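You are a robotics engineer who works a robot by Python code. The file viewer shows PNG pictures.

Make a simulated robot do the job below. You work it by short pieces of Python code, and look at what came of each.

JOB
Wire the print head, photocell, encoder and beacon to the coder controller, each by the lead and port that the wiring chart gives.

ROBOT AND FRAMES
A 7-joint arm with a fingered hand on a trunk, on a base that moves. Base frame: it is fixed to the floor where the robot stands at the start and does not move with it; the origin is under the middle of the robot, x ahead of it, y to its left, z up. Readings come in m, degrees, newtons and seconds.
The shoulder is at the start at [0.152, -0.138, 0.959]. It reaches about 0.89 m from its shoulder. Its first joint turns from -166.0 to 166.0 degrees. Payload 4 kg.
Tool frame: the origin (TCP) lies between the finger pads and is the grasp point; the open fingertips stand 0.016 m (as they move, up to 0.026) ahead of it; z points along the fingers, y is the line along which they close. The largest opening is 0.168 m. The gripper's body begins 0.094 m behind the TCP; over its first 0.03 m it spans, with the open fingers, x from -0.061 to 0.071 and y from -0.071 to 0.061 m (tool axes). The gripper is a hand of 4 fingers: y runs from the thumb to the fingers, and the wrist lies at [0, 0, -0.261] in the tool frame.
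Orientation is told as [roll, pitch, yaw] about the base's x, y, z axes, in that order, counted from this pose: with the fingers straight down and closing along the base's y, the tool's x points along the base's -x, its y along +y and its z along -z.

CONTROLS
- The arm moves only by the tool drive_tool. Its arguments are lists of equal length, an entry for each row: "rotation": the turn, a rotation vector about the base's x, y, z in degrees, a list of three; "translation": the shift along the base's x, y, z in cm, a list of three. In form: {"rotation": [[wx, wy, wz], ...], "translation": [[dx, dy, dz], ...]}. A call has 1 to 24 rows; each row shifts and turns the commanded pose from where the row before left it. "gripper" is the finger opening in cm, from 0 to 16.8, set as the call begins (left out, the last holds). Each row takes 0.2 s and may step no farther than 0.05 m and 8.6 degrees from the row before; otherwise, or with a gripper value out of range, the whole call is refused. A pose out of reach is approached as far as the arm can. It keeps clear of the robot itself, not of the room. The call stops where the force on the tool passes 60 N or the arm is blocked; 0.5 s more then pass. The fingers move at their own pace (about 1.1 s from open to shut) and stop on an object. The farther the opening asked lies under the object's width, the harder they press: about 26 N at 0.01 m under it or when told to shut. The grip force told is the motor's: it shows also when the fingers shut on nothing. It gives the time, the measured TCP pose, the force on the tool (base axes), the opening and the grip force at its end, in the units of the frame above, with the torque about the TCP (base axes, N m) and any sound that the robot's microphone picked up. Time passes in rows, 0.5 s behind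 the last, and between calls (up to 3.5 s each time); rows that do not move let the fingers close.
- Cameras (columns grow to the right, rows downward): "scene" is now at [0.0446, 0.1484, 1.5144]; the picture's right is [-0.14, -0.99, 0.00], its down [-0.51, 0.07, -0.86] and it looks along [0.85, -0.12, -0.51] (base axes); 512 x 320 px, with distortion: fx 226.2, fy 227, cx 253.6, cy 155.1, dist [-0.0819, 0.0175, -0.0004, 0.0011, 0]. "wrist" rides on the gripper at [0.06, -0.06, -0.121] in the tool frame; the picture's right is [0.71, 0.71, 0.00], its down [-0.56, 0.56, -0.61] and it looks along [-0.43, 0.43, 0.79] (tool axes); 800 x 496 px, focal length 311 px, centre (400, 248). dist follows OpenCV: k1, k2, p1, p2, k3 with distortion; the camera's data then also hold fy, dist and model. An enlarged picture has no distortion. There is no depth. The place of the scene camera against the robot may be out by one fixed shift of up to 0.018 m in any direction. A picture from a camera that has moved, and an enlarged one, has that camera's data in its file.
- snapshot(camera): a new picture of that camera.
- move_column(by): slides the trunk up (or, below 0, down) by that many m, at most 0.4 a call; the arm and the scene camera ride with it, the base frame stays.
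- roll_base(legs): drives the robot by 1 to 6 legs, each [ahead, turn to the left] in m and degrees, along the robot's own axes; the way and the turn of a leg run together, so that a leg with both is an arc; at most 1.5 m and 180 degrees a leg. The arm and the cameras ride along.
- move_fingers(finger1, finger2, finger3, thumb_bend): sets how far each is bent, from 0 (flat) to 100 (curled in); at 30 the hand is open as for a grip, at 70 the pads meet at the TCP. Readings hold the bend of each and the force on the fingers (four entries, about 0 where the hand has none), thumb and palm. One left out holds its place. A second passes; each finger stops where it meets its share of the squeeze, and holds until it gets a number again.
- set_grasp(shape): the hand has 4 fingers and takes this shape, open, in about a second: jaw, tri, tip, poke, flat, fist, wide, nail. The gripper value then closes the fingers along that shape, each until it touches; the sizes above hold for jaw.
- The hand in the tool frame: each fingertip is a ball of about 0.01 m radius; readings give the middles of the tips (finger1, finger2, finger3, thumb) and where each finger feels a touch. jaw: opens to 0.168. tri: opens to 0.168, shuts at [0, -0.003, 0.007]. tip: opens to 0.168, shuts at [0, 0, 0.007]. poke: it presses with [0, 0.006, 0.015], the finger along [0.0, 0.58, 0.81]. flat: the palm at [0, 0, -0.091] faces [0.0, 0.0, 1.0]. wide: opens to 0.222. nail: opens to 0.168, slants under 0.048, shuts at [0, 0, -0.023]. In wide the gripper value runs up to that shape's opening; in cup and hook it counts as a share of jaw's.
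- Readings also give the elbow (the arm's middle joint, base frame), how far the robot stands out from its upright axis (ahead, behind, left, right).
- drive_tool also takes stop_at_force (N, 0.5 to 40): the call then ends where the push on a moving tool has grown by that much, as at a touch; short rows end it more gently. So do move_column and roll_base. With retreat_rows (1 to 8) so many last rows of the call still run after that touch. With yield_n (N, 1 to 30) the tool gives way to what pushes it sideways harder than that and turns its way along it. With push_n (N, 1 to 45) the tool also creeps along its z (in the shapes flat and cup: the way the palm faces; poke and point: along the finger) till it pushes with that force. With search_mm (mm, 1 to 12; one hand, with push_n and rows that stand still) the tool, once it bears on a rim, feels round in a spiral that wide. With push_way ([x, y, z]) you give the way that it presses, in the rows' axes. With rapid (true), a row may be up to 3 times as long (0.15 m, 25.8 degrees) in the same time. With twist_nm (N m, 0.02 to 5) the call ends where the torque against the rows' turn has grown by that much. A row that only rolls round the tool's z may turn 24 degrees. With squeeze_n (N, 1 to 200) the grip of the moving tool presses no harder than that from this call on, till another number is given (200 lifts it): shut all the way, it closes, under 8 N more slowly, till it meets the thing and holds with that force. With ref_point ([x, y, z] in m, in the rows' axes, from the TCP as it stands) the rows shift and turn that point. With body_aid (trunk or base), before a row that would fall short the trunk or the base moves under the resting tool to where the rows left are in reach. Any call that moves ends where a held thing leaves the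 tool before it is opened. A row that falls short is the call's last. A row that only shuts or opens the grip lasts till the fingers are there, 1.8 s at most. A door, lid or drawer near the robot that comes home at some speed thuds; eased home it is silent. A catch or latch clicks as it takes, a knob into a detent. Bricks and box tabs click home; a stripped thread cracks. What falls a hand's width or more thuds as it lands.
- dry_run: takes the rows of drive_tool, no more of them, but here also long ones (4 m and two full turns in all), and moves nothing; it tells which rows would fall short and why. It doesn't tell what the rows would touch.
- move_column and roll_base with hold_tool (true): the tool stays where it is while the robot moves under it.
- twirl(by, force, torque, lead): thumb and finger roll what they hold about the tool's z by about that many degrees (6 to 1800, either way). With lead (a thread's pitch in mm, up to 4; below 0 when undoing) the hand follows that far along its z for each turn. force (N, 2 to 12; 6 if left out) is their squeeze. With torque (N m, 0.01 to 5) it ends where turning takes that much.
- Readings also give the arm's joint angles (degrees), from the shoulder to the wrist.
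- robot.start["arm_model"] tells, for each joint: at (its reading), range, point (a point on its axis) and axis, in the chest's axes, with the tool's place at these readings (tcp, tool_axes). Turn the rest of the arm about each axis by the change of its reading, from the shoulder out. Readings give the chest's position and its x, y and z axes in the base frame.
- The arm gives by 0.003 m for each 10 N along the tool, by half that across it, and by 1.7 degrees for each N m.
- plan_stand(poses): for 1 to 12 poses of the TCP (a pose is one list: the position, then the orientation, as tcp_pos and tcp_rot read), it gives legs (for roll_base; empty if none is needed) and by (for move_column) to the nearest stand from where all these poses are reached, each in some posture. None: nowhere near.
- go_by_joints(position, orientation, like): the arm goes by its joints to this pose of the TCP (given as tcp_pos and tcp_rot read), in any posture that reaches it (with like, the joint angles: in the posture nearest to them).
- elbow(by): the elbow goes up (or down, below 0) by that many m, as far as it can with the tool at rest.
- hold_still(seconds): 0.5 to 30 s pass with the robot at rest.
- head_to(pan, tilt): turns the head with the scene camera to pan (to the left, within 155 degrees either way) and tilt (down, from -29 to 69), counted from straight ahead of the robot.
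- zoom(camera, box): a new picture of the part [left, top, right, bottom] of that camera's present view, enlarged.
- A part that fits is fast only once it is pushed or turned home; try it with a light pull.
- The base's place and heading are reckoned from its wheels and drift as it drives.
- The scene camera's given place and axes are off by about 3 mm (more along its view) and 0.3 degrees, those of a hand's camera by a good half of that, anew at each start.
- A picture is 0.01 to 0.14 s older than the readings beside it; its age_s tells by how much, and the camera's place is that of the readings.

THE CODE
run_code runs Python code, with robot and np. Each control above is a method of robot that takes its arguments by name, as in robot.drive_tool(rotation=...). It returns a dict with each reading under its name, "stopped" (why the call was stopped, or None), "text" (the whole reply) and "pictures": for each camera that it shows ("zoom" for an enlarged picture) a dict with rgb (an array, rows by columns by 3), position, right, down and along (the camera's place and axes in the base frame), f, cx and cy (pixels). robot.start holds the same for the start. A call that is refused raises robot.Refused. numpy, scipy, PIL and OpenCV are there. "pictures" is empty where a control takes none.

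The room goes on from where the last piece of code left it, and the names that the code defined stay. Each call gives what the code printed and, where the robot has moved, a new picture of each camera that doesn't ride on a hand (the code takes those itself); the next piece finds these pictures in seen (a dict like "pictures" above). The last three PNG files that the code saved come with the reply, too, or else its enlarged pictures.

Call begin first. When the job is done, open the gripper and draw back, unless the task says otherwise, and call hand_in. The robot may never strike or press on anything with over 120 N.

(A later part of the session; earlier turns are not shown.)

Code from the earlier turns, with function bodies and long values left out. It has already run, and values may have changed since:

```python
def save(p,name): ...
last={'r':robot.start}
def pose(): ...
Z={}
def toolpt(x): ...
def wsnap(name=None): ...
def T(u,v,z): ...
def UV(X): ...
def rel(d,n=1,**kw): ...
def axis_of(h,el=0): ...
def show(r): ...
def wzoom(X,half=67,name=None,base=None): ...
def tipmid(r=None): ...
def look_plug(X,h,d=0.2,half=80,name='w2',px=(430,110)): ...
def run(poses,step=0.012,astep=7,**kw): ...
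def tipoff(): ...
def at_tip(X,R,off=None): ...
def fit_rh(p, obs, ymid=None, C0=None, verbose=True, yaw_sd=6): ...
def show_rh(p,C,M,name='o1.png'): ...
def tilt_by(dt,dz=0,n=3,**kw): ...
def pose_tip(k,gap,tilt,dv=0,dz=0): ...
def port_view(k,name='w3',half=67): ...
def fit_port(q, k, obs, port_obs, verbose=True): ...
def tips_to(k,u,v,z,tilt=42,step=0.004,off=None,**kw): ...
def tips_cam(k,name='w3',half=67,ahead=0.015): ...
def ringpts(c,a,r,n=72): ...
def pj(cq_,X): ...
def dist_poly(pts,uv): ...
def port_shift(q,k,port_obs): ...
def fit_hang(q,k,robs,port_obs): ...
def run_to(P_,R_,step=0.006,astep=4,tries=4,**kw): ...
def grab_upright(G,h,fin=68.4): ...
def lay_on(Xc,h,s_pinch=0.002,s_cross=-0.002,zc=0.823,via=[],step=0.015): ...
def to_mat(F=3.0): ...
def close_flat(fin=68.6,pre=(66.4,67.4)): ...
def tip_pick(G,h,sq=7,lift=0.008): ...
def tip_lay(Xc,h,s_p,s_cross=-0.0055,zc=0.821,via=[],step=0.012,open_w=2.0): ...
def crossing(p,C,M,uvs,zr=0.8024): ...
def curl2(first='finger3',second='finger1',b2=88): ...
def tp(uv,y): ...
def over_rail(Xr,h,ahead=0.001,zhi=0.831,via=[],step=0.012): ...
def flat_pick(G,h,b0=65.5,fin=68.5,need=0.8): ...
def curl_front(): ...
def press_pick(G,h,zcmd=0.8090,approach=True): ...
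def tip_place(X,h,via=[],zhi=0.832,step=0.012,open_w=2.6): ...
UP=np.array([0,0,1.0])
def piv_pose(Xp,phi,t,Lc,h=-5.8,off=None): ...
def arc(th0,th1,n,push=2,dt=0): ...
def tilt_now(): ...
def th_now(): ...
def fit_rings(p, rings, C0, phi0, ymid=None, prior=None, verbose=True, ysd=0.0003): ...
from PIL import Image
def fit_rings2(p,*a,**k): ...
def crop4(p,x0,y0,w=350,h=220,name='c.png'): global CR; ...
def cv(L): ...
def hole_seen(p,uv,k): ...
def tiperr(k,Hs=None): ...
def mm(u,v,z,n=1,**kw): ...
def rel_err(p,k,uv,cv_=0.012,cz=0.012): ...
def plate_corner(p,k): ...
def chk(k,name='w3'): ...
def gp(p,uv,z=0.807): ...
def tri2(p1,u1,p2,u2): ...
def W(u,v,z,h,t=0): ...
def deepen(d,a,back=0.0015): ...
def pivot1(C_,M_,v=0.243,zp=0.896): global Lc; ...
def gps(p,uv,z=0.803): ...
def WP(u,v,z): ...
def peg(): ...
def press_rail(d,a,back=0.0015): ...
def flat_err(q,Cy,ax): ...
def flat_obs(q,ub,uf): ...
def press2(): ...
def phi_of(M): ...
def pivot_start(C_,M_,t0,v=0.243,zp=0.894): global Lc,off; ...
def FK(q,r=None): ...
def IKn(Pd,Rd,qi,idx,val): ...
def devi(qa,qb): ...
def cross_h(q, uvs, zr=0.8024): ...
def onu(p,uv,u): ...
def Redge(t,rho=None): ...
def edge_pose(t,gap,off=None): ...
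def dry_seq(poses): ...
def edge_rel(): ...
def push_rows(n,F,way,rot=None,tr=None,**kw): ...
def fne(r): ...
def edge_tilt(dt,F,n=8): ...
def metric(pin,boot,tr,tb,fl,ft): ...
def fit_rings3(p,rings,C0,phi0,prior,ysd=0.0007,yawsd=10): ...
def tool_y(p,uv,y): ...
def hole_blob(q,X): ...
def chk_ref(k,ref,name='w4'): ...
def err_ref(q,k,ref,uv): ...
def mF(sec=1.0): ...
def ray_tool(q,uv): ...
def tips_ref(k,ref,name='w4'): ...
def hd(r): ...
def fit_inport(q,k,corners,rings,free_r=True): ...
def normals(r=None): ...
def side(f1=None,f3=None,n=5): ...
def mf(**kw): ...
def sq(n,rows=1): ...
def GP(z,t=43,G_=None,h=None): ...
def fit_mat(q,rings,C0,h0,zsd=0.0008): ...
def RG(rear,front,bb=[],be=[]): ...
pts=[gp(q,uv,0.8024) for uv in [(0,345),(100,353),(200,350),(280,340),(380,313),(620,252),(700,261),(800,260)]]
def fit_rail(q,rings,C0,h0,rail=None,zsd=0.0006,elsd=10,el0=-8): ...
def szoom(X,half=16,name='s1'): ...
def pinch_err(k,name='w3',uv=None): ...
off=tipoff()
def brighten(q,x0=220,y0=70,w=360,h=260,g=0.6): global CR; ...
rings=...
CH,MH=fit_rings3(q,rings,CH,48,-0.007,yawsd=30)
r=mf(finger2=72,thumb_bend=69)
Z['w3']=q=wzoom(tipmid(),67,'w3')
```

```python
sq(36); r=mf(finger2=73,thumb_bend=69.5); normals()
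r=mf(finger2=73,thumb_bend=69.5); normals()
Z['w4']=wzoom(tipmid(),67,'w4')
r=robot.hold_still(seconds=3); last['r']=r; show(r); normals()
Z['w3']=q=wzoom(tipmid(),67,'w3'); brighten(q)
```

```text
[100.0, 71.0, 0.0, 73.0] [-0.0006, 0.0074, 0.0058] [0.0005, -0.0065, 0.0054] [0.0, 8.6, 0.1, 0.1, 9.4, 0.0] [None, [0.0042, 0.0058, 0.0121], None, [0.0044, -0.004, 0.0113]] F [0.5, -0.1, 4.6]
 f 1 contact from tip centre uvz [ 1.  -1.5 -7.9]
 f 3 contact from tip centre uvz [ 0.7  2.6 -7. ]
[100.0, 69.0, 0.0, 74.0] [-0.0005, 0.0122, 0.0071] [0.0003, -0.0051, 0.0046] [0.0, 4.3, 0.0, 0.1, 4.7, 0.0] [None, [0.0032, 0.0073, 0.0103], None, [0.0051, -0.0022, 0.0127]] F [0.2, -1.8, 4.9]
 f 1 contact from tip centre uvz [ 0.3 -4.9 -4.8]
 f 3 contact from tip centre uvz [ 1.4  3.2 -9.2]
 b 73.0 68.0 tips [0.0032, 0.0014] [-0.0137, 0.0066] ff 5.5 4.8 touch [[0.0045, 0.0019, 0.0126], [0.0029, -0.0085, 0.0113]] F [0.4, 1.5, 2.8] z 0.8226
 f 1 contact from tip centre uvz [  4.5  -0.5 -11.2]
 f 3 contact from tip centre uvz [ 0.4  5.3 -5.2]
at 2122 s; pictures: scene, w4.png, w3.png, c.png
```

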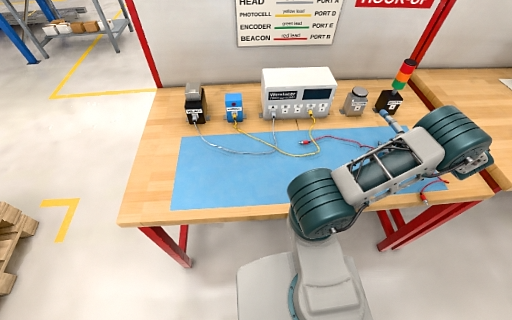

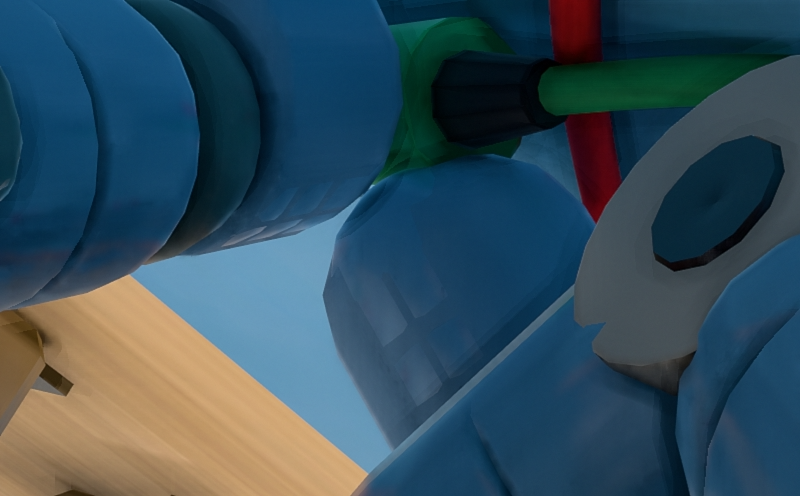

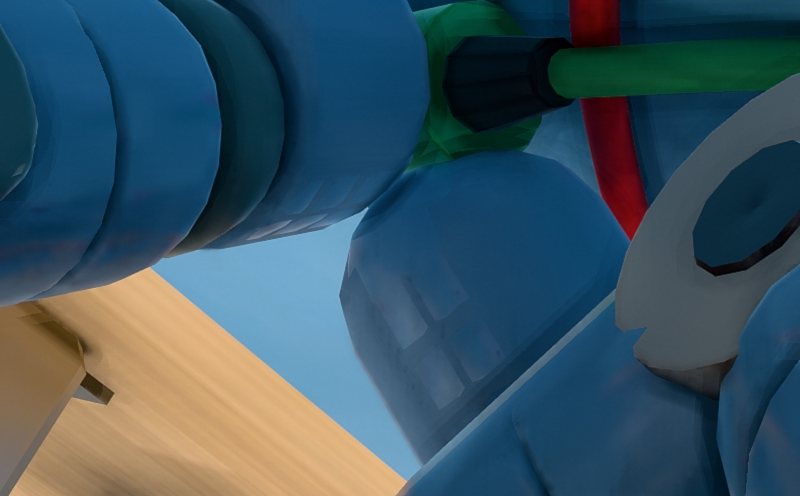

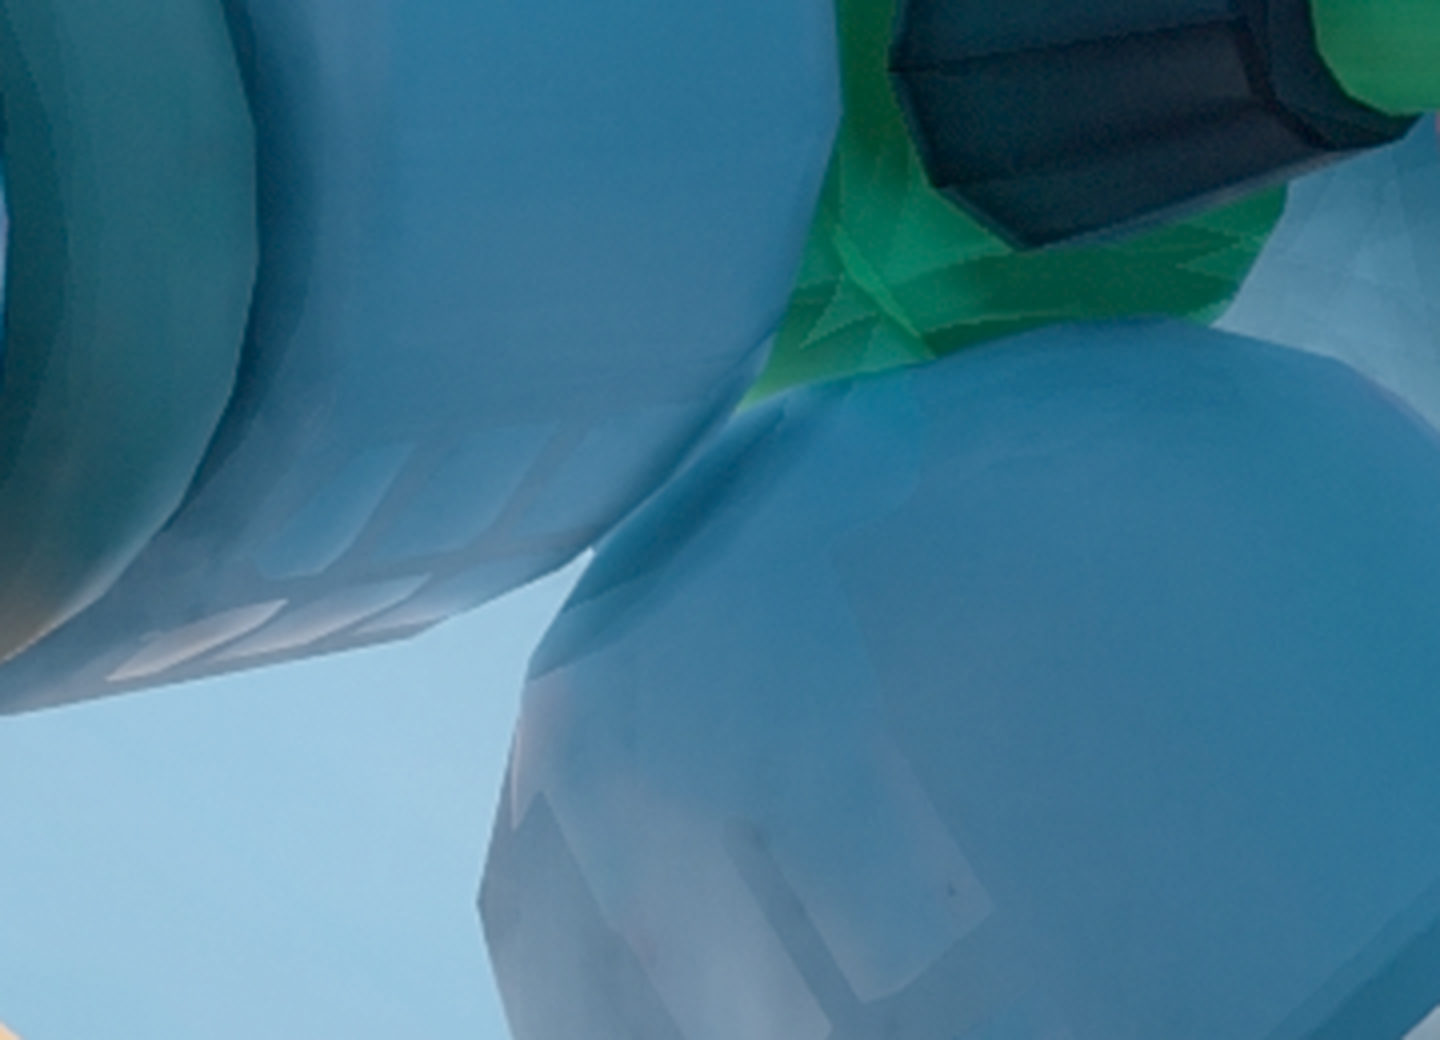

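```python
def unfold(h,z=0.885):
    global off
    sq(200); mf(finger2=58,thumb_bend=58); off=np.array([0,0,0.007]); u0=UV(toolpt(off))
    run([W(u0[0],u0[1],0.84,h,tilt_abs()),W(u0[0],u0[1],0.865,h,22),W(u0[0],u0[1],z,h,0)],step=0.012,astep=5)
    side(f1=10)
    r=robot.set_grasp(shape='tip'); last['r']=r
    r=robot.drive_tool(rotation=[[0,0,0]]*3,translation=[[0,0,0]]*3,gripper=2.2,squeeze_n=7); last['r']=r; print(r['bend'],r['tcp_rot'],r['joint angles'])
def tilt_abs(): return np.degrees(np.arccos(-pose()[1][2,2]))
Xc=tipmid(); Xc[2]=0.807
unfold(4,z=0.90)
Z['w2']=look_plug(Xc,-15,d=0.2,half=100); last['r']=robot.hold_still(seconds=0.5)
```

```text
[100.0, 61.0, 0.0, 57.0] [0.0001, 0.03, 0.0063] [-0.0004, -0.037, 0.0065] [0.1, 0.0, 0.1, 0.0, 0.0, 0.0] None F [-0.4, 0.2, 0.4]
[10.0, 57.0, 0.0, 57.0] [[0.1186, 0.0004, -0.009], [0.0, 0.0371, 0.006], [-0.1254, -0.0005, -0.0161], [-0.0004, -0.037, 0.0065]] [0.0, 0.0, 0.1, 0.0, 0.0, 0.1] None
[4.0, 65.0, 4.0, 65.0] [0.0, 0.1, 3.9] [-1.0, 52.0, 45.6, 58.0, 0.3, 76.4, -149.9]
at 2139 s; pictures: scene, w1.png, w2.png
```

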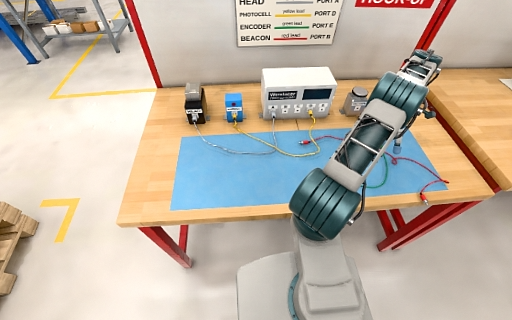

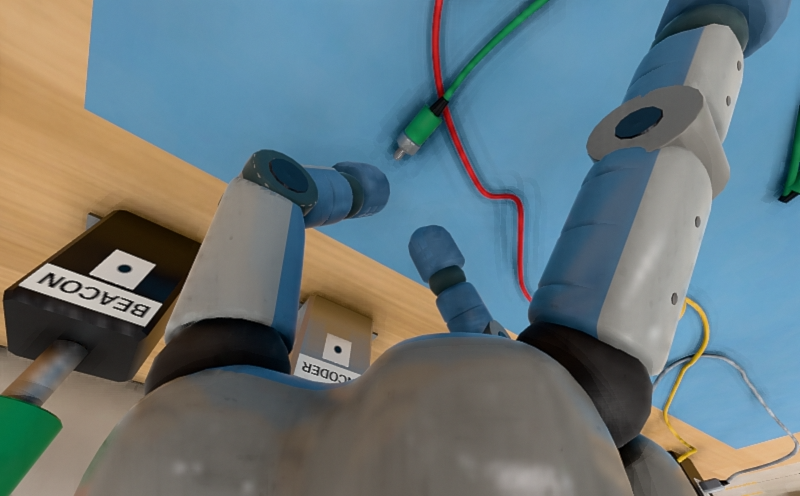

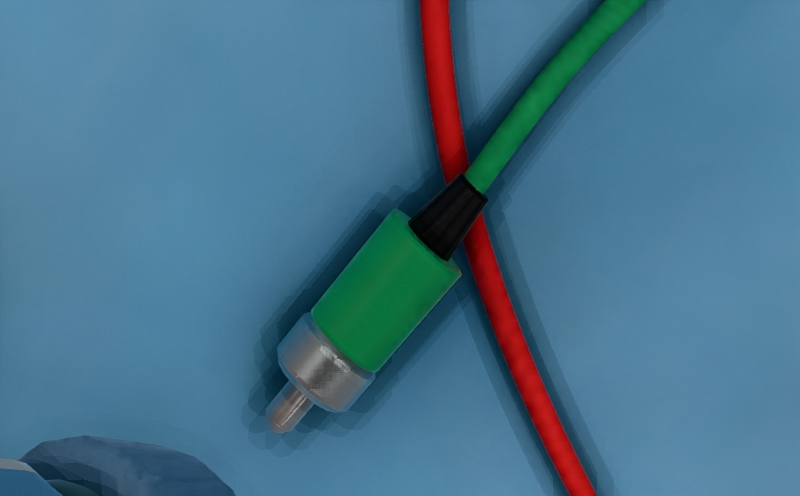

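```python
q=Z['w2']; Cg,ag,e=flat_obs(q,(475,186),(343,343)); hg=np.degrees(np.arctan2(ag[1],ag[0]))
A,B=gp(q,(480,255),0.8024),gp(q,(560,445),0.8024); hr=np.degrees(np.arctan2(*(B-A)[[1,0]])); print(UV(A),UV(B),hr)
G=Cg+ag*0.006; hp=hg-12
dr=(B-A)/np.linalg.norm(B-A); fl=G+np.cross(UP,axis_of(hp))*0.0147; print('finger2 to rail',np.cross(dr,fl-A)[2]*1e3)
r=robot.drive_tool(rotation=[[0,0,0]]*2,translation=[[0,0,0]]*2,gripper=1.9); last['r']=r
ok=tip_pick(G,hp,4); print(ok)
if ok:
    Xr=A+dr*0.008
    over_rail(Xr,hr-85,ahead=0.0115,step=0.012)
    Z['w3']=wzoom(tipmid(),67,'w3')
```

```text
L 29.4 head -9.2
tips at s 30.5 lat 5.6 z 0.8711
[-0.19078205 -0.29630462  0.8024    ] [-0.1754813  -0.26497099  0.8024    ] 58.27294458789784
finger2 to rail -17.943125834167294
t 2142.4 pos [0.7157, -0.4476, 0.8229] rot [-0.1, -0.1, -21.0] F [-0.4, -0.6, 0.7] M [-0.03, -0.01, 0.03] w 0.0178 gf 0.1 stop None
t 2144.4 pos [0.7156, -0.4482, 0.8174] rot [-0.1, -0.2, -21.0] F [-0.1, -0.4, 1.1] M [0.02, 0.01, 0.01] w 0.0196 gf 0.1 stop stopped in row 8: the force on the tool changed by as much as was asked; the commanded pose now lies on the row's line, as far along as the tool got
tips [ 0.7152 -0.4485  0.8109] err [ 3. -0.]
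 b 68.0 68.0 tips [0.0138, 0.0072] [-0.0143, 0.0069] ff 6.8 4.8 touch [[-0.0013, 0.0099, 0.0117], [0.0, -0.0068, 0.0085]] F [0.6, 0.5, 1.7] z 0.8178
[ 0.7163024  -0.44949705  0.81075189]
t 2147.1 pos [0.7144, -0.4509, 0.8257] rot [-0.1, -0.2, -21.0] F [0.3, 0.0, 0.6] M [-0.01, 0.0, -0.03] w 0.0085 gf 3.7 stop None
 b 67.0 68.0 tips [0.0146, 0.0071] [-0.0143, 0.0069] ff 4.3 4.3 touch [[-0.0016, 0.0082, 0.0099], [0.0005, -0.0071, 0.009]] F [0.3, 0.0, 0.6] z 0.8257
True
 b 68.0 68.0 tips [0.0145, 0.0065] [-0.0143, 0.0069] ff 3.9 4.3 touch [[-0.0016, 0.0069, 0.0092], [0.0001, -0.0067, 0.0095]] F [0.1, 0.2, 0.2] z 0.8247
tips [ 0.709  -0.4324  0.818 ] aim [ 0.7098 -0.4342  0.8024]
at 2149 s; pictures: scene, w3.png
```

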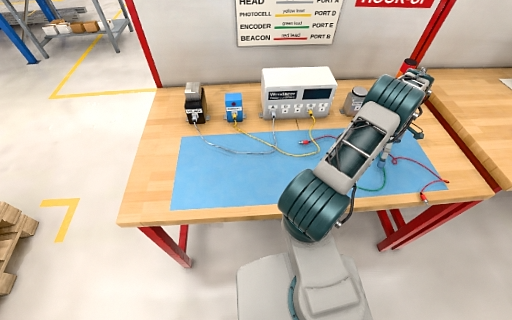

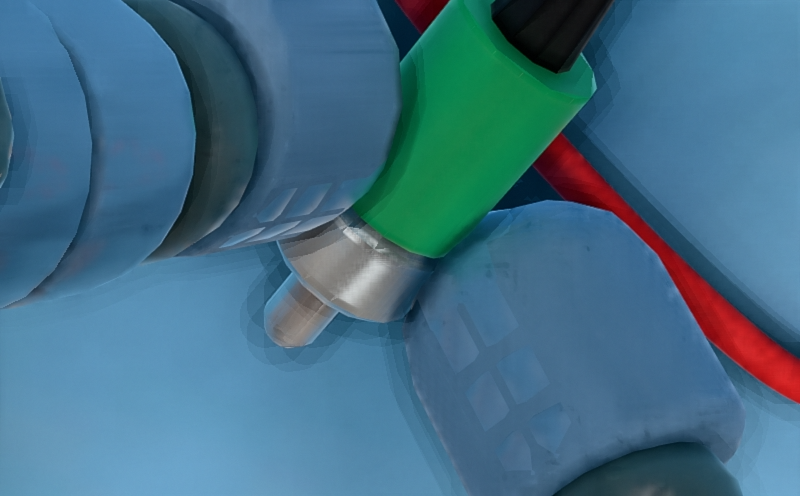

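```python
q=Z['w3']
rings=RG([(596,88),(585,103),(552,92),(505,60),(468,20),(590,62)],[(440,258),(410,250),(378,232),(352,210)],[(490,15),(505,38),(530,60),(556,73),(570,68)])+[(0.017,0.0076,[(280,255),(300,283),(335,308),(370,321),(400,320)])]
C_,M_=fit_rings3(q,rings,tipoff()+np.array([0.008,0,0.003]),0,0.008,yawsd=30)
s_,n_,a_=crossing(q,C_,M_,[(420,12),(565,165)]); print(a_)
```

```text
rms 2.4 [0.4 1.3 0.3 0.2] C [ 0.0081 -0.001   0.0119] pitch 1.2 yaw 9.5 pinch s 8.4 off 5.4 pin [-0.0186  0.0034  0.0125]
crossing at s=-0.9 mm, angle 77
[ 0.95570791 -0.29377797 -0.01780136]
at 2149 s; pictures: none, as the robot has not moved
```

```python
r=rel(a_*np.array([1,1,0])*0.0042-UP*0.001,2)
r=rel([0,0,-0.004],8,stop_at_force=1.0); show(r); print(tipmid())
r=robot.drive_tool(rotation=[[0,0,0]]*2,translation=[[0,0,0]]*2,gripper=2.2); last['r']=r; hd(r)
Xc=tipmid()-a_*0.008; Xc[2]=0.809
def fold_look(h):
    r=rel([0,0,0.042],4)
    mf(finger2=57,thumb_bend=57); sq(200); side(f1=100,f3=0)
    mf(finger2=62,thumb_bend=62)
    rel(-np.cross(UP,axis_of(h))*0.02,2); last['r']=robot.hold_still(seconds=0.5)
    Z['w2']=wzoom(Xc,67,'w2')
fold_look(-27)
```

```text
t 2149.3 pos [0.7131, -0.435, 0.8239] rot [0.0, -0.3, -26.7] F [-1.3, 0.0, 2.1] M [0.0, 0.0, 0.0] w 0.0059 gf 4.3 stop None
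t 2151.0 pos [0.7146, -0.4331, 0.8252] rot [0.0, -0.3, -26.6] F [-0.4, 0.7, 2.7] M [0.0, -0.05, 0.04] w 0.0059 gf 4.1 stop stopped in row 6: the force on the tool changed by as much as was asked; the commanded pose now lies on the row's line, as far along as the tool got
 b 71.0 69.0 tips [0.008, 0.004] [-0.0087, 0.0042] ff 1.6 2.1 touch [[-0.0004, 0.0024, 0.0086], [0.0004, -0.0027, 0.009]] F [-0.4, 0.7, 2.7] z 0.8252
[ 0.71473072 -0.43355689  0.82110163]
t 2153.3 pos [0.7131, -0.432, 0.8682] rot [0.0, -0.3, -26.6] F [0.5, -0.1, -0.4] M [0.01, 0.02, -0.01] w 0.0216 gf 0.1 stop None
[4.0, 63.0, 4.0, 62.0] [-0.0004, 0.0223, 0.0078] [0.0009, -0.0255, 0.0071] [0.0, 0.1, 0.0, 0.0, 0.0, 0.0] None F [0.4, -0.2, 0.4]
[99.0, 56.0, 0.0, 56.0] [[-0.0242, -0.0002, -0.0508], [-0.0005, 0.0383, 0.0066], [-0.1276, 0.0, -0.0166], [-0.0006, -0.039, 0.0071]] [0.0, 0.0, 0.0, 0.0, 0.1, 0.1] None
[100.0, 62.0, 0.0, 62.0] [-0.0002, 0.0263, 0.0068] [0.0006, -0.0258, 0.0071] [0.0, 0.1, 0.0, 0.0, 0.0, 0.0] None F [0.3, -0.2, 0.2]
t 2163.4 pos [0.7036, -0.4521, 0.8683] rot [0.0, -0.3, -26.6] F [0.1, -0.1, -0.4] M [0.0, -0.01, 0.0] w 0.0535 gf 0.1 stop None
at 2164 s; pictures: scene, w2.png
```

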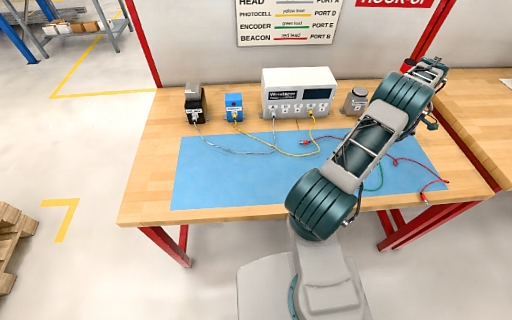

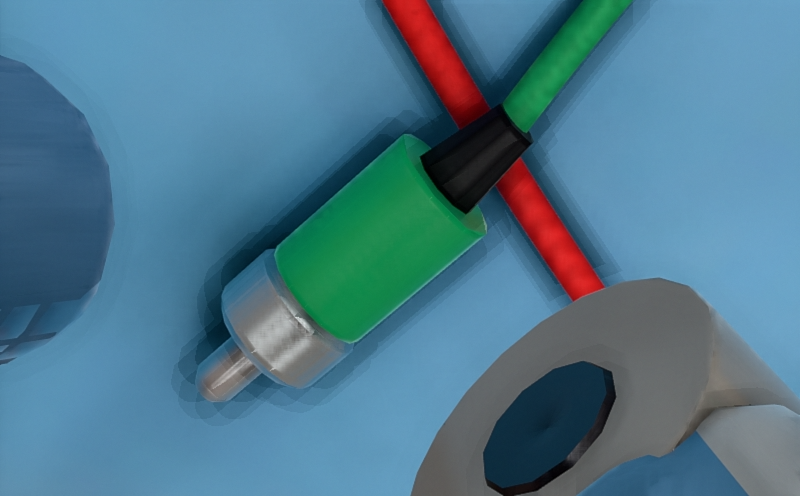

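```python
q=Z['w2']; Cg,ag,e=flat_obs(q,(516,124),(314,296)); hg=np.degrees(np.arctan2(ag[1],ag[0]))
A,B=gp(q,(440,65),0.8024),gp(q,(560,250),0.8024); hr=np.degrees(np.arctan2(*(B-A)[[1,0]])); dr=(B-A)/np.linalg.norm(B-A)
s_,t_=np.linalg.solve(np.c_[ag[:2],-dr[:2]],(A-Cg)[:2]); Xr=A+dr*t_; print('crossing',s_,hr-hg)
def unfold0():
    sq(200); mf(finger2=58,thumb_bend=58); side(f1=10)
    r=robot.set_grasp(shape='tip'); last['r']=r
    r=robot.drive_tool(rotation=[[0,0,0]]*3,translation=[[0,0,0]]*3,gripper=2.1,squeeze_n=7); last['r']=r; print(r['bend'],r['tcp_rot'],r['joint angles'])
unfold0()
G=Cg-ag*0.003
ok=tip_pick(G,hg,4); print(ok)
if ok:
    over_rail(Xr,hg,ahead=0.003,step=0.012,zhi=0.825)
    Z['w3']=wzoom(tipmid(),67,'w3')
```

```text
L 29.4 head -26.6
tips at s 4.6 lat -19.4 z 0.8618
crossing -0.01570585243823449 80.03692166779035
[100.0, 57.0, 0.0, 57.0] [0.0003, 0.0361, 0.0064] [0.0004, -0.0368, 0.0067] [0.0, 0.0, 0.0, 0.1, 0.0, 0.0] None F [0.2, -0.5, 0.4]
[10.0, 57.0, 0.0, 57.0] [[0.1187, -0.0002, -0.0083], [-0.0003, 0.0372, 0.0077], [-0.1276, 0.0, -0.0166], [0.0004, -0.0368, 0.0067]] [0.0, 0.1, 0.1, 0.0, 0.0, 0.1] None
[7.0, 67.0, 7.0, 65.0] [0.0, -0.3, -26.6] [-1.3, 52.5, 49.5, 58.8, 0.0, 71.6, -119.3]
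t 2177.4 pos [0.7086, -0.4308, 0.8223] rot [-0.2, 0.3, -27.0] F [0.1, -1.0, 0.8] M [0.03, -0.01, -0.03] w 0.02 gf 0.0 stop None
t 2179.6 pos [0.7084, -0.4293, 0.8178] rot [-0.3, 0.2, -27.1] F [0.2, -0.1, 1.3] M [-0.03, 0.02, 0.0] w 0.0209 gf 0.1 stop stopped in row 7: the force on the tool changed by as much as was asked; the commanded pose now lies on the row's line, as far along as the tool got
tips [ 0.7083 -0.4295  0.8112] err [0.8 0.7]
 b 68.0 68.0 tips [0.0134, 0.006] [-0.0127, 0.0064] ff 5.1 5.0 touch [[-0.001, 0.0082, 0.0111], [-0.0004, -0.0081, 0.0099]] F [0.1, 0.1, 2.9] z 0.8177
[ 0.70884887 -0.42877043  0.81149755]
t 2182.2 pos [0.7094, -0.4289, 0.8226] rot [-0.2, 0.3, -27.2] F [-0.2, 0.7, -0.3] M [0.01, -0.03, 0.0] w 0.0093 gf 4.6 stop None
 b 68.0 68.0 tips [0.0154, 0.0073] [-0.0127, 0.0064] ff 3.6 3.3 touch [[-0.0005, 0.008, 0.009], [0.0006, -0.0054, 0.0086]] F [-0.2, 0.7, -0.3] z 0.8226
True
 b 68.0 68.0 tips [0.0154, 0.0073] [-0.0127, 0.0064] ff 3.6 3.4 touch [[0.0, 0.0074, 0.0089], [-0.0002, -0.0057, 0.0089]] F [0.0, 0.5, -0.7] z 0.8285
tips [ 0.6964 -0.4251  0.8217] aim [ 0.6986 -0.4254  0.8024]
at 2184 s; pictures: scene, w3.png
```

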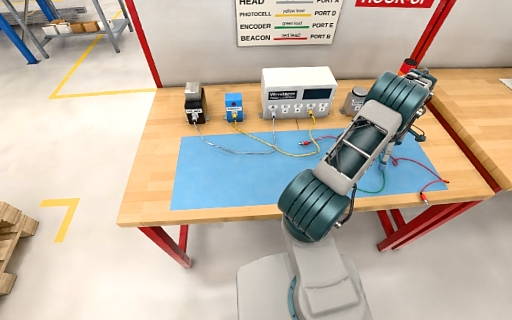

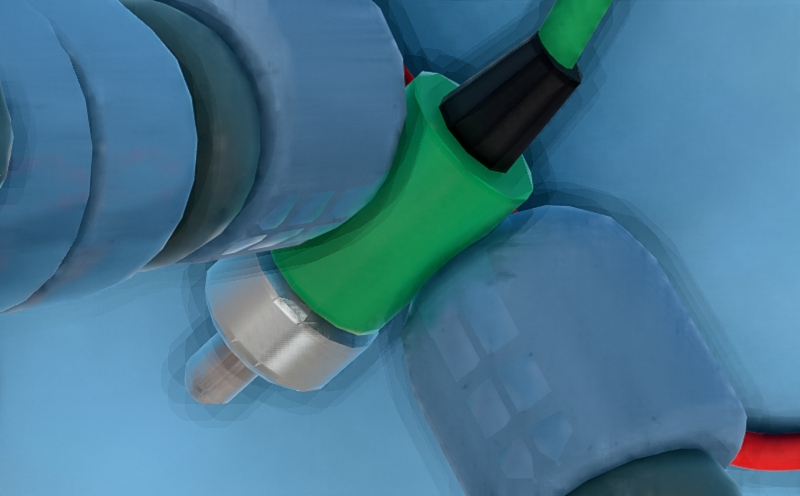

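```python
q=Z['w3']
rings=RG([(425,72),(413,80),(420,110),(445,148),(480,180),(512,198),(530,198),(532,180),(452,80)],[(272,252),(285,280),(312,310),(342,329),(368,334),(382,326)],[(440,102),(447,126),(470,152),(492,168),(507,173)],[(538,33),(534,42),(552,68),(575,84),(581,76)])+[(0.017,0.0076,[(206,290),(218,330),(245,362),(280,385),(312,390)])]
C_,M_=fit_rings3(q,rings,tipoff()+np.array([-0.002,0,0.003]),0,-0.002,yawsd=30)
s_,n_,a_=crossing(q,C_,M_,[(392,90),(500,226)]); print(a_)
print('earlier rail',(Xr-(q['tcp'][0]+q['tcp'][1]@C_))@a_)
```

```text
rms 1.8 [0.9 1.5 0.1 0.1] C [-0.0019  0.0021  0.0128] pitch -0.2 yaw 3.1 pinch s -1.9 off 6.0 pin [-0.0289  0.0035  0.0127]
crossing at s=-2.0 mm, angle 77
[ 0.91849341 -0.3954208   0.00350009]
earlier rail -0.002989167945377497
at 2184 s; pictures: none, as the robot has not moved
```

```python
r=rel(a_*np.array([1,1,0])*0.0032-UP*0.002,2); show(r)
r=rel([0,0,-0.004],8,stop_at_force=0.9); show(r); print(tipmid())
r=robot.drive_tool(rotation=[[0,0,0]]*2,translation=[[0,0,0]]*2,gripper=2.0); last['r']=r; hd(r)
Xc=tipmid()+a_*0.002; Xc[2]=0.809
fold_look(-27)
```

```text
t 2184.4 pos [0.7012, -0.4273, 0.8265] rot [0.1, 0.0, -26.4] F [0.1, -0.4, -0.7] M [0.0, -0.01, -0.01] w 0.0093 gf 3.9 stop None
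 b 68.0 68.0 tips [0.0154, 0.0073] [-0.0127, 0.0064] ff 3.5 3.5 touch [[0.0004, 0.0077, 0.0083], [-0.0006, -0.0057, 0.0087]] F [0.1, -0.4, -0.7] z 0.8265
t 2186.5 pos [0.7013, -0.4279, 0.822] rot [0.1, 0.0, -26.5] F [0.1, -0.9, 0.2] M [0.0, 0.01, -0.01] w 0.0093 gf 4.0 stop None
 b 68.0 68.0 tips [0.0154, 0.0073] [-0.0127, 0.0064] ff 3.5 3.4 touch [[-0.001, 0.0082, 0.0093], [-0.0003, -0.0063, 0.0086]] F [0.1, -0.9, 0.2] z 0.822
[ 0.70195245 -0.42670345  0.81515237]
t 2189.4 pos [0.7012, -0.4257, 0.8652] rot [0.2, -0.2, -26.4] F [0.8, 0.9, 0.4] M [-0.01, -0.03, 0.02] w 0.0197 gf 0.0 stop None
[4.0, 64.0, 5.0, 63.0] [-0.0004, 0.0219, 0.0067] [-0.0001, -0.0254, 0.0068] [0.1, 0.0, 0.0, 0.0, 0.0, 0.1] None F [0.0, 0.2, 0.9]
[99.0, 56.0, 0.0, 56.0] [[-0.0241, -0.0003, -0.0518], [0.0001, 0.0384, 0.0069], [-0.1294, 0.0, -0.0173], [0.0005, -0.0388, 0.0066]] [0.0, 0.0, 0.0, 0.0, 0.1, 0.0] None
[100.0, 62.0, 0.0, 62.0] [-0.0009, 0.0268, 0.0069] [0.0007, -0.0254, 0.0068] [0.0, 0.0, 0.0, 0.0, 0.0, 0.0] None F [-0.2, 0.3, 0.4]
t 2199.3 pos [0.6912, -0.4447, 0.8629] rot [0.2, 0.2, -26.5] F [0.4, -0.7, -0.9] M [0.01, 0.02, -0.01] w 0.0534 gf 0.1 stop None
at 2200 s; pictures: scene, w2.png
```

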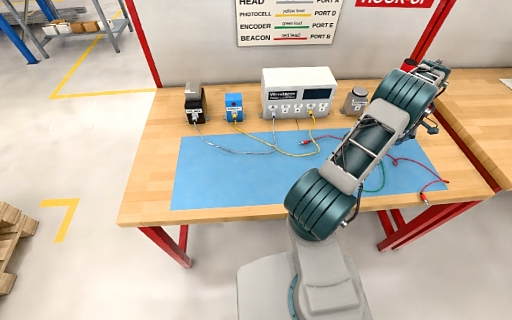

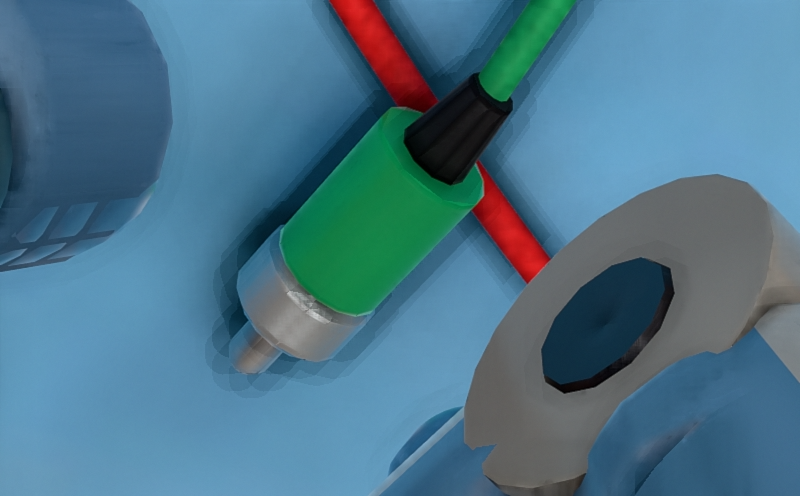

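```python
q=Z['w2']
rings=RG([(397,106),(385,115),(388,142),(405,172),(430,195),(455,207),(477,205),(484,187),(478,168),(420,112)],[(280,235),(283,258),(300,285),(325,305),(352,316),(372,313)],[(405,132),(406,148),(420,168),(438,181),(455,184)],[(477,74),(471,80),(481,100),(502,114),(512,107)])+[(0.017,0.0076,[(237,283),(245,313),(268,340),(300,358),(325,360)])]
Cg,hg,eg=fit_rail(q,rings,Xc,-20,rail=[(385,55),(520,243)],zsd=0.001)
ag=axis_of(hg); lat=np.cross(UP,ag); G=Cg+axis_of(hg,eg)*(-0.017); print(G)
off=np.array([0,0,0.007])
path=[GP(0.86,20),GP(0.85,40),GP(0.830,40)]; dry_seq(path)
r=run(path,step=0.012,astep=4); last['r']=r=robot.hold_still(seconds=0.5); print(r['joint angles'],r['tcp_rot'],r['force'],r['finger forces'],tipmid())
wsnap('w1'); Z['w3']=wzoom(Cg,67,'w3')
```

```text
rms 1.8 [ 0.7051 -0.4284  0.808 ] head -15.9 el -8.6
tips s -15.3 lat -18.9 up 48.0
rail crosses at s -10.5 angle 70, axis z there 0.8096
[ 0.68891429 -0.42381968  0.81056003]
every row is in reach
fingertips at the last pose, as now bent (base frame): [[0.67, -0.418, 0.89], [0.696, -0.398, 0.83], [0.77, -0.446, 0.932], [0.682, -0.448, 0.83]]
[-20.3, 96.9, 43.0, 95.2, -38.2, 18.4, -135.5] [0.1, -40.0, -15.9] [0.8, 0.0, -0.6] [0.0, 0.1, 0.0, 0.0, 0.0, 0.1] [ 0.68950872 -0.42289839  0.82944187]
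at 2203 s; pictures: scene, w1.png, w3.png
```

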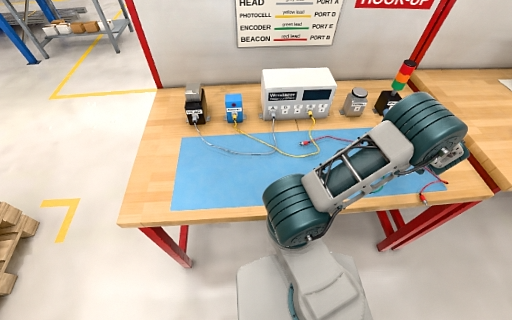

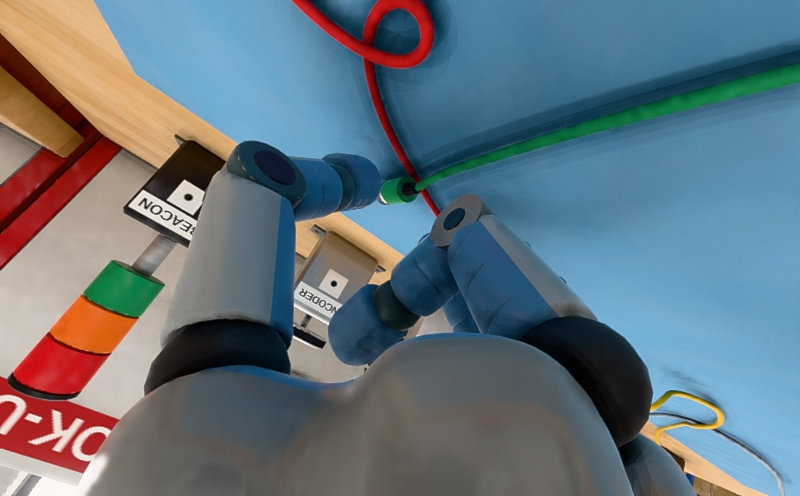

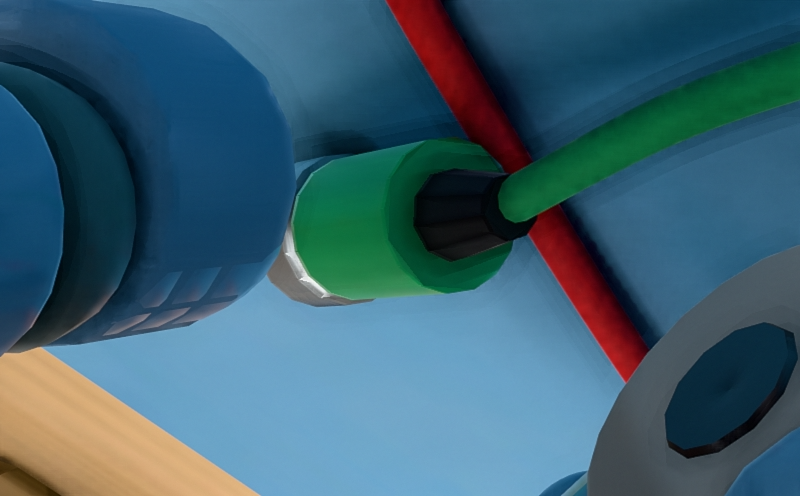

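```python
q2=Z['w2']; q=Z['w3']
ringsB=RG([(455,138),(424,142),(398,165),(385,200),(390,240),(412,275),(443,293),(475,290),(500,267),(483,148)],[(325,163),(303,183),(291,213),(293,248),(308,276),(332,296)],[(455,169),(430,176),(415,198),(414,228),(428,252),(450,261)],[(505,175),(490,182),(484,208),(492,232),(510,241),(527,233)])
Cb,hb,eb=fit_rail(q,ringsB,Cg,hg,rail=[(470,100),(590,295)],zsd=0.02)
for z in (0.8024,0.801,0.800):
    A,B=gp(q2,(385,55),z),gp(q2,(520,243),z); X=gp(q,(470,100),z); X2=gp(q,(590,295),z); d=(B-A)/np.linalg.norm(B-A); print(z,np.cross(d,X-A)[2]*1e3,np.cross(d,X2-A)[2]*1e3)
print(tri2(q2,(492,93),q,(510,208)),tri2(q2,(434,157),q,(450,215)))
```

```text
rms 1.2 [ 0.7047 -0.428   0.8084] head -16.4 el -7.4
tips s -20.0 lat 1.2 up 19.5
rail crosses at s -12.1 angle 69, axis z there 0.8100
0.8024 2.2190053064900543 1.5941744431865208
0.801 0.8414363842874282 0.2067230195450069
0.8 -0.14254141728592104 -0.7843137116275763
[ 0.6862232  -0.42265942  0.81070235] [ 0.69572773 -0.42546521  0.80943579]
at 2203 s; pictures: none, as the robot has not moved
```

```python
Cg=(Cg+Cb)/2; G=Cg+axis_of(hg,eg)*(-0.0175); hg0=hg; hg=-23
r=mf(finger2=66.5,thumb_bend=66.5)
r=run([GP(0.819,40)],step=0.005,astep=3); last['r']=r=robot.hold_still(seconds=0.5)
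Z['w4']=q=wzoom(Cg,67,'w4'); e=flat_err(q,Cg,ag); print(r['fingertips'])
```

```text
[100.0, 66.0, 0.0, 66.0] [-0.0003, 0.0174, 0.0068] [0.0001, -0.018, 0.007] [0.0, 0.0, 0.0, 0.0, 0.0, 0.1] None F [0.0, 0.3, 0.1]
tips at s -18.6 lat 0.3 z 0.8201
[[-0.0227, -0.0001, -0.0522], [-0.0003, 0.0174, 0.0068], [-0.1294, 0.0, -0.0173], [0.0001, -0.018, 0.007]]
at 2206 s; pictures: scene, w4.png
```

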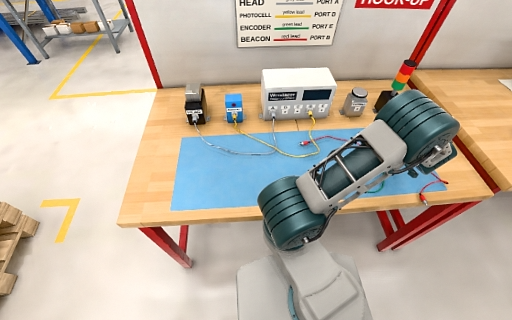

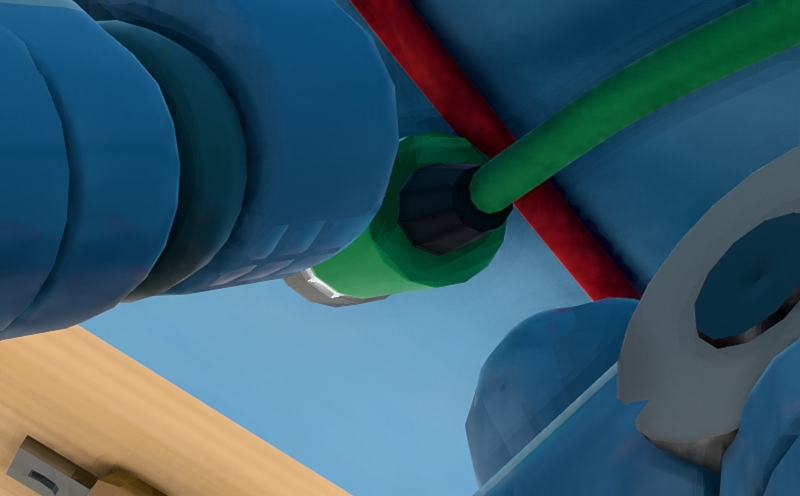

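```python
r=rel(ag*0.0015-UP*0.002,2)
r=rel([0,0,-0.007],12,stop_at_force=1.0,squeeze_n=8); print(r['finger forces'],r.get('touch'),tipmid())
Z['w4']=q=wzoom(Cg,67,'w4'); e=flat_err(q,Cg,ag)
```

```text
t 2206.3 pos [0.6858, -0.4229, 0.8252] rot [-0.2, -40.2, -22.9] F [-0.1, 0.1, -0.2] M [-0.01, 0.0, 0.0] w 0.051 gf 0.1 stop None
t 2209.3 pos [0.687, -0.4225, 0.8179] rot [-0.4, -40.2, -22.7] F [0.0, -0.3, 0.7] M [0.0, 0.02, 0.0] w 0.0511 gf 0.1 stop stopped in row 12: the force on the tool changed by as much as was asked; the commanded pose now lies on the row's line, as far along as the tool got
[0.1, 0.0, 0.0, 0.0, 0.1, 0.0] None [ 0.69104343 -0.4245688   0.81269608]
tips at s -15.6 lat -0.4 z 0.8135
at 2209 s; pictures: scene, w4.png
```

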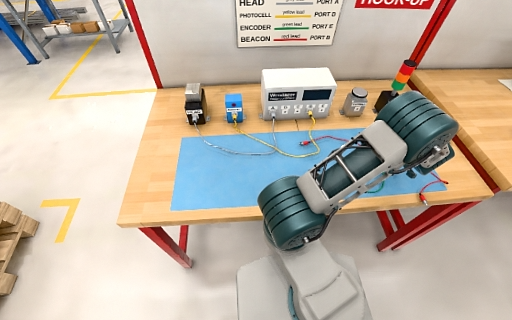

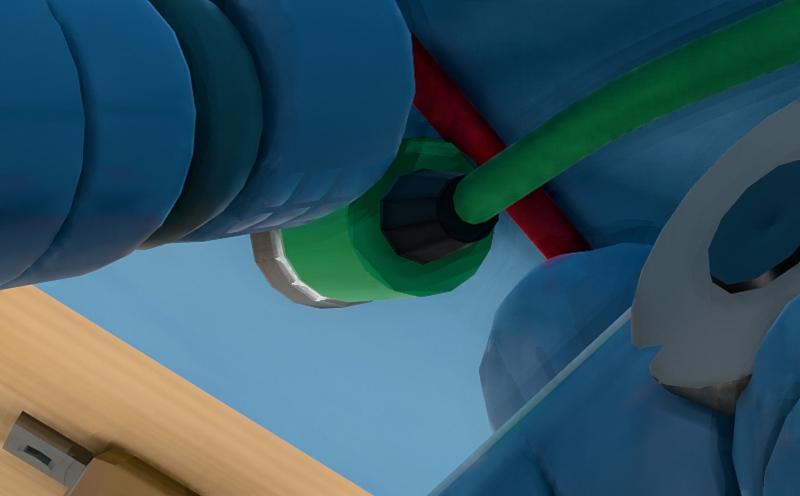

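```python
rings=RG([(440,140),(410,138),(465,157),(350,220),(360,257),(383,285),(415,298),(448,293),(477,272),(492,240)],[(281,232),(285,260),(303,284),(330,299)],[(425,169),(398,176),(383,198),(381,228),(397,253),(420,264)],[(455,175),(441,190),(438,215),(449,236),(470,245),(491,234)])
C_,M_=fit_rings3(q,rings,tipoff()+np.array([-0.66,0,0.75])*0.016,48,-0.016,ysd=0.003,yawsd=30)
B_=C_-0.0165*M_[:,0]-tipoff(); R=q['tcp'][1]; print('boot from tips (fwd,left,up)',np.round([(R@B_)@axis_of(hg)*1e3,(R@B_)@np.cross(UP,axis_of(hg))*1e3,(R@B_)[2]*1e3],1))
```

```text
rms 0.8 [-0.   0.5  0.2 -0.1] C [-0.0097  0.0015  0.02  ] pitch 47.4 yaw 6.9 pinch s -16.3 off 1.8 pin [-0.0278  0.0048  0.0398]
boot from tips (fwd,left,up) [-0.4 -0.1 -1.8]
at 2209 s; pictures: none, as the robot has not moved
```

```python
r=mf(finger2=73,thumb_bend=69.7); normals()
if min(r['finger forces'][1],r['finger forces'][4])<2.5: r=mf(finger2=73); normals()
Z['w3']=q=wzoom(Cg,67,'w3')
```

```text
[100.0, 70.0, 0.0, 69.0] [0.0004, 0.0098, 0.0053] [0.0007, -0.0118, 0.0077] [0.0, 0.1, 0.0, 0.1, 0.0, 0.0] None F [-0.4, -1.0, 1.8]
[100.0, 73.0, 0.0, 69.0] [-0.0004, 0.0028, 0.0021] [-0.0002, -0.0112, 0.0064] [0.0, 1.8, 0.0, 0.0, 1.4, 0.1] [None, [0.0033, 0.0006, 0.0106], None, [0.0036, -0.0051, 0.0108]] F [-0.9, -0.8, 1.5]
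 f 1 contact from tip centre uvz [ 1.9 -2.9 -8.9]
 f 3 contact from tip centre uvz [ 1.7  5.8 -5.8]
at 2212 s; pictures: scene, w3.png
```

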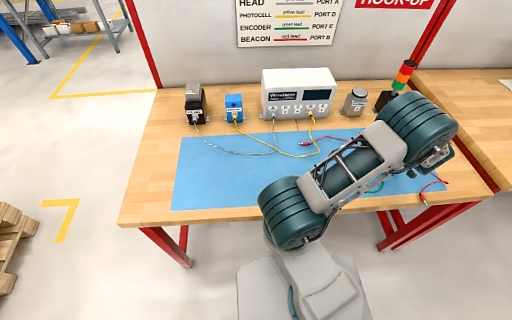

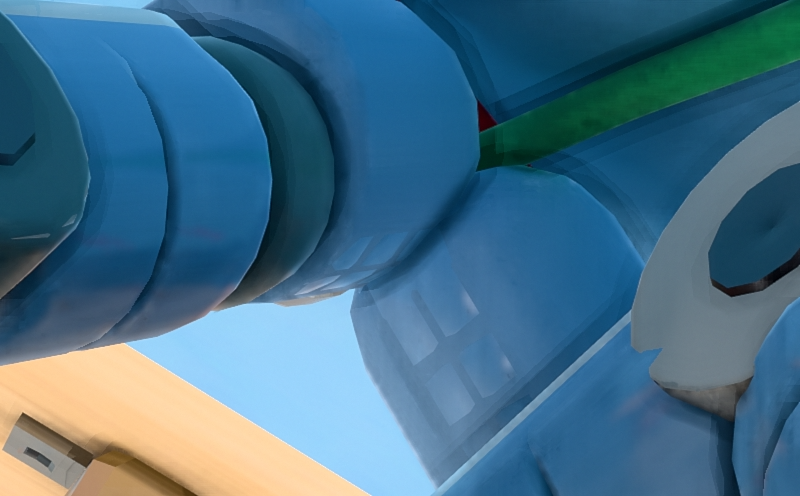

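```python
Xc=tipmid()+ag*0.018; Xc[2]=0.807
unfold(-23,z=0.90)
Z['w2']=look_plug(Xc,-20,d=0.2,half=100); last['r']=robot.hold_still(seconds=0.5)
s=robot.zoom(camera='scene',box=[290,110,470,222]); S1=s['pictures']['zoom']; S1['scene']=True; save(S1,'s1.png')
```

```text
[100.0, 61.0, 0.0, 57.0] [0.0005, 0.0275, 0.0054] [-0.0001, -0.0371, 0.0074] [0.0, 0.0, 0.0, 0.1, 0.0, 0.1] None F [0.0, -0.3, 0.6]
[10.0, 57.0, 0.0, 57.0] [[0.1186, 0.0007, -0.0077], [-0.0007, 0.0365, 0.0068], [-0.1271, 0.0002, -0.0155], [-0.0001, -0.0371, 0.0074]] [0.1, 0.0, 0.0, 0.0, 0.1, 0.0] None
[4.0, 65.0, 5.0, 65.0] [0.1, -0.3, -23.3] [-5.9, 58.0, 41.7, 64.8, -0.9, 73.3, -122.6]
at 2230 s; pictures: scene, w1.png, w2.png, s1.png
```

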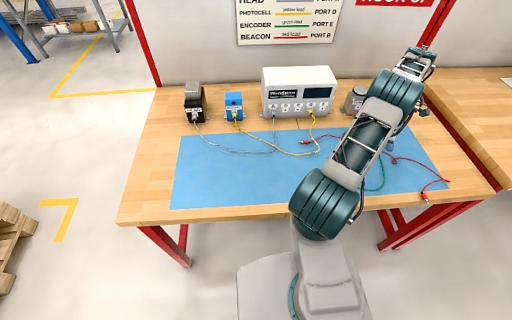

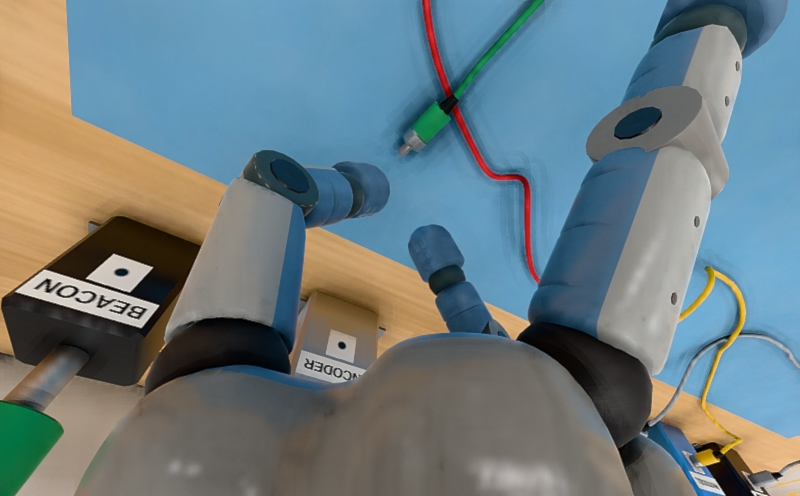

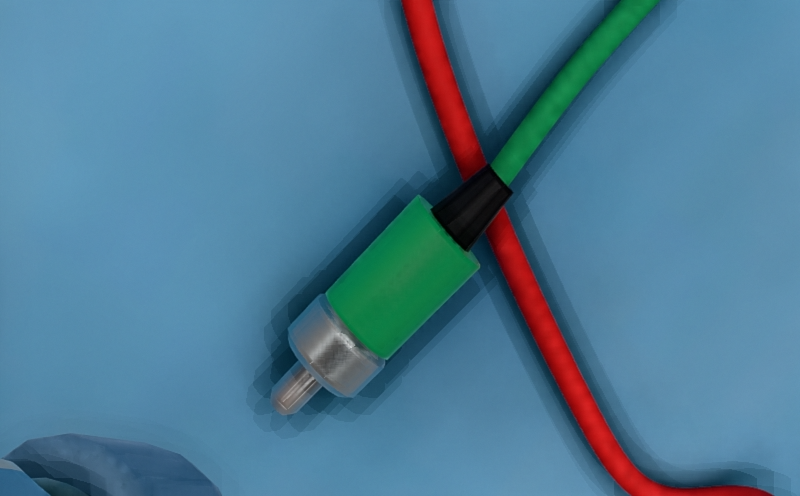

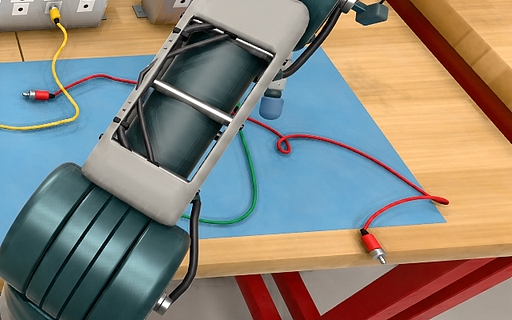

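```python
q=Z['w2']; Cg,ag,e=flat_obs(q,(502,178),(358,326)); hg=np.degrees(np.arctan2(ag[1],ag[0]))
r=robot.drive_tool(rotation=[[0,0,0]]*2,translation=[[0,0,0]]*2,gripper=1.9); last['r']=r
G=Cg-ag*0.003
ok=tip_pick(G,hg-5,4); print(ok)
if ok:
    Xr=(pts[1]+pts[2])/2
    over_rail(Xr,-106,ahead=0.0,zhi=0.838,via=[(T(-0.22,-0.33,0.8),-60),(T(-0.255,-0.39,0.8),-98)],step=0.014)
    Z['w3']=wzoom(tipmid(),67,'w3')
```

```text
L 29.4 head -18.1
tips at s 34.5 lat 6.4 z 0.8725
t 2233.5 pos [0.7095, -0.4236, 0.8225] rot [0.0, 0.0, -22.8] F [0.0, -0.7, -0.6] M [-0.04, 0.03, 0.02] w 0.0199 gf 0.1 stop None
t 2235.4 pos [0.7086, -0.426, 0.8178] rot [-0.1, -0.1, -22.8] F [0.1, -0.6, 0.7] M [0.01, -0.01, -0.02] w 0.0199 gf 0.1 stop stopped in row 7: the force on the tool changed by as much as was asked; the commanded pose now lies on the row's line, as far along as the tool got
tips [ 0.7086 -0.4266  0.8117] err [0.3 0.7]
 b 68.0 68.0 tips [0.0129, 0.0064] [-0.0139, 0.0054] ff 4.8 4.6 touch [[-0.0005, 0.0095, 0.0106], [0.001, -0.0077, 0.0116]] F [-0.4, 0.2, 2.4] z 0.8176
[ 0.70827346 -0.42631629  0.81170063]
t 2238.2 pos [0.708, -0.4255, 0.8226] rot [0.0, 0.0, -22.8] F [-0.5, -0.5, -0.1] M [0.02, 0.05, -0.02] w 0.0101 gf 4.1 stop None
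 b 68.0 68.0 tips [0.0129, 0.0064] [-0.0139, 0.0054] ff 3.2 3.3 touch [[0.0006, 0.0071, 0.009], [0.0004, -0.0075, 0.009]] F [-0.5, -0.5, -0.1] z 0.8226
True
 b 68.0 68.0 tips [0.0129, 0.0064] [-0.0139, 0.0054] ff 3.1 3.0 touch [[-0.0002, 0.0064, 0.0093], [0.0004, -0.0074, 0.0089]] F [-0.3, -0.2, 1.4] z 0.8274
tips [ 0.6022 -0.5541  0.8215] aim [ 0.6016 -0.5539  0.8024]
at 2242 s; pictures: scene, w3.png
```

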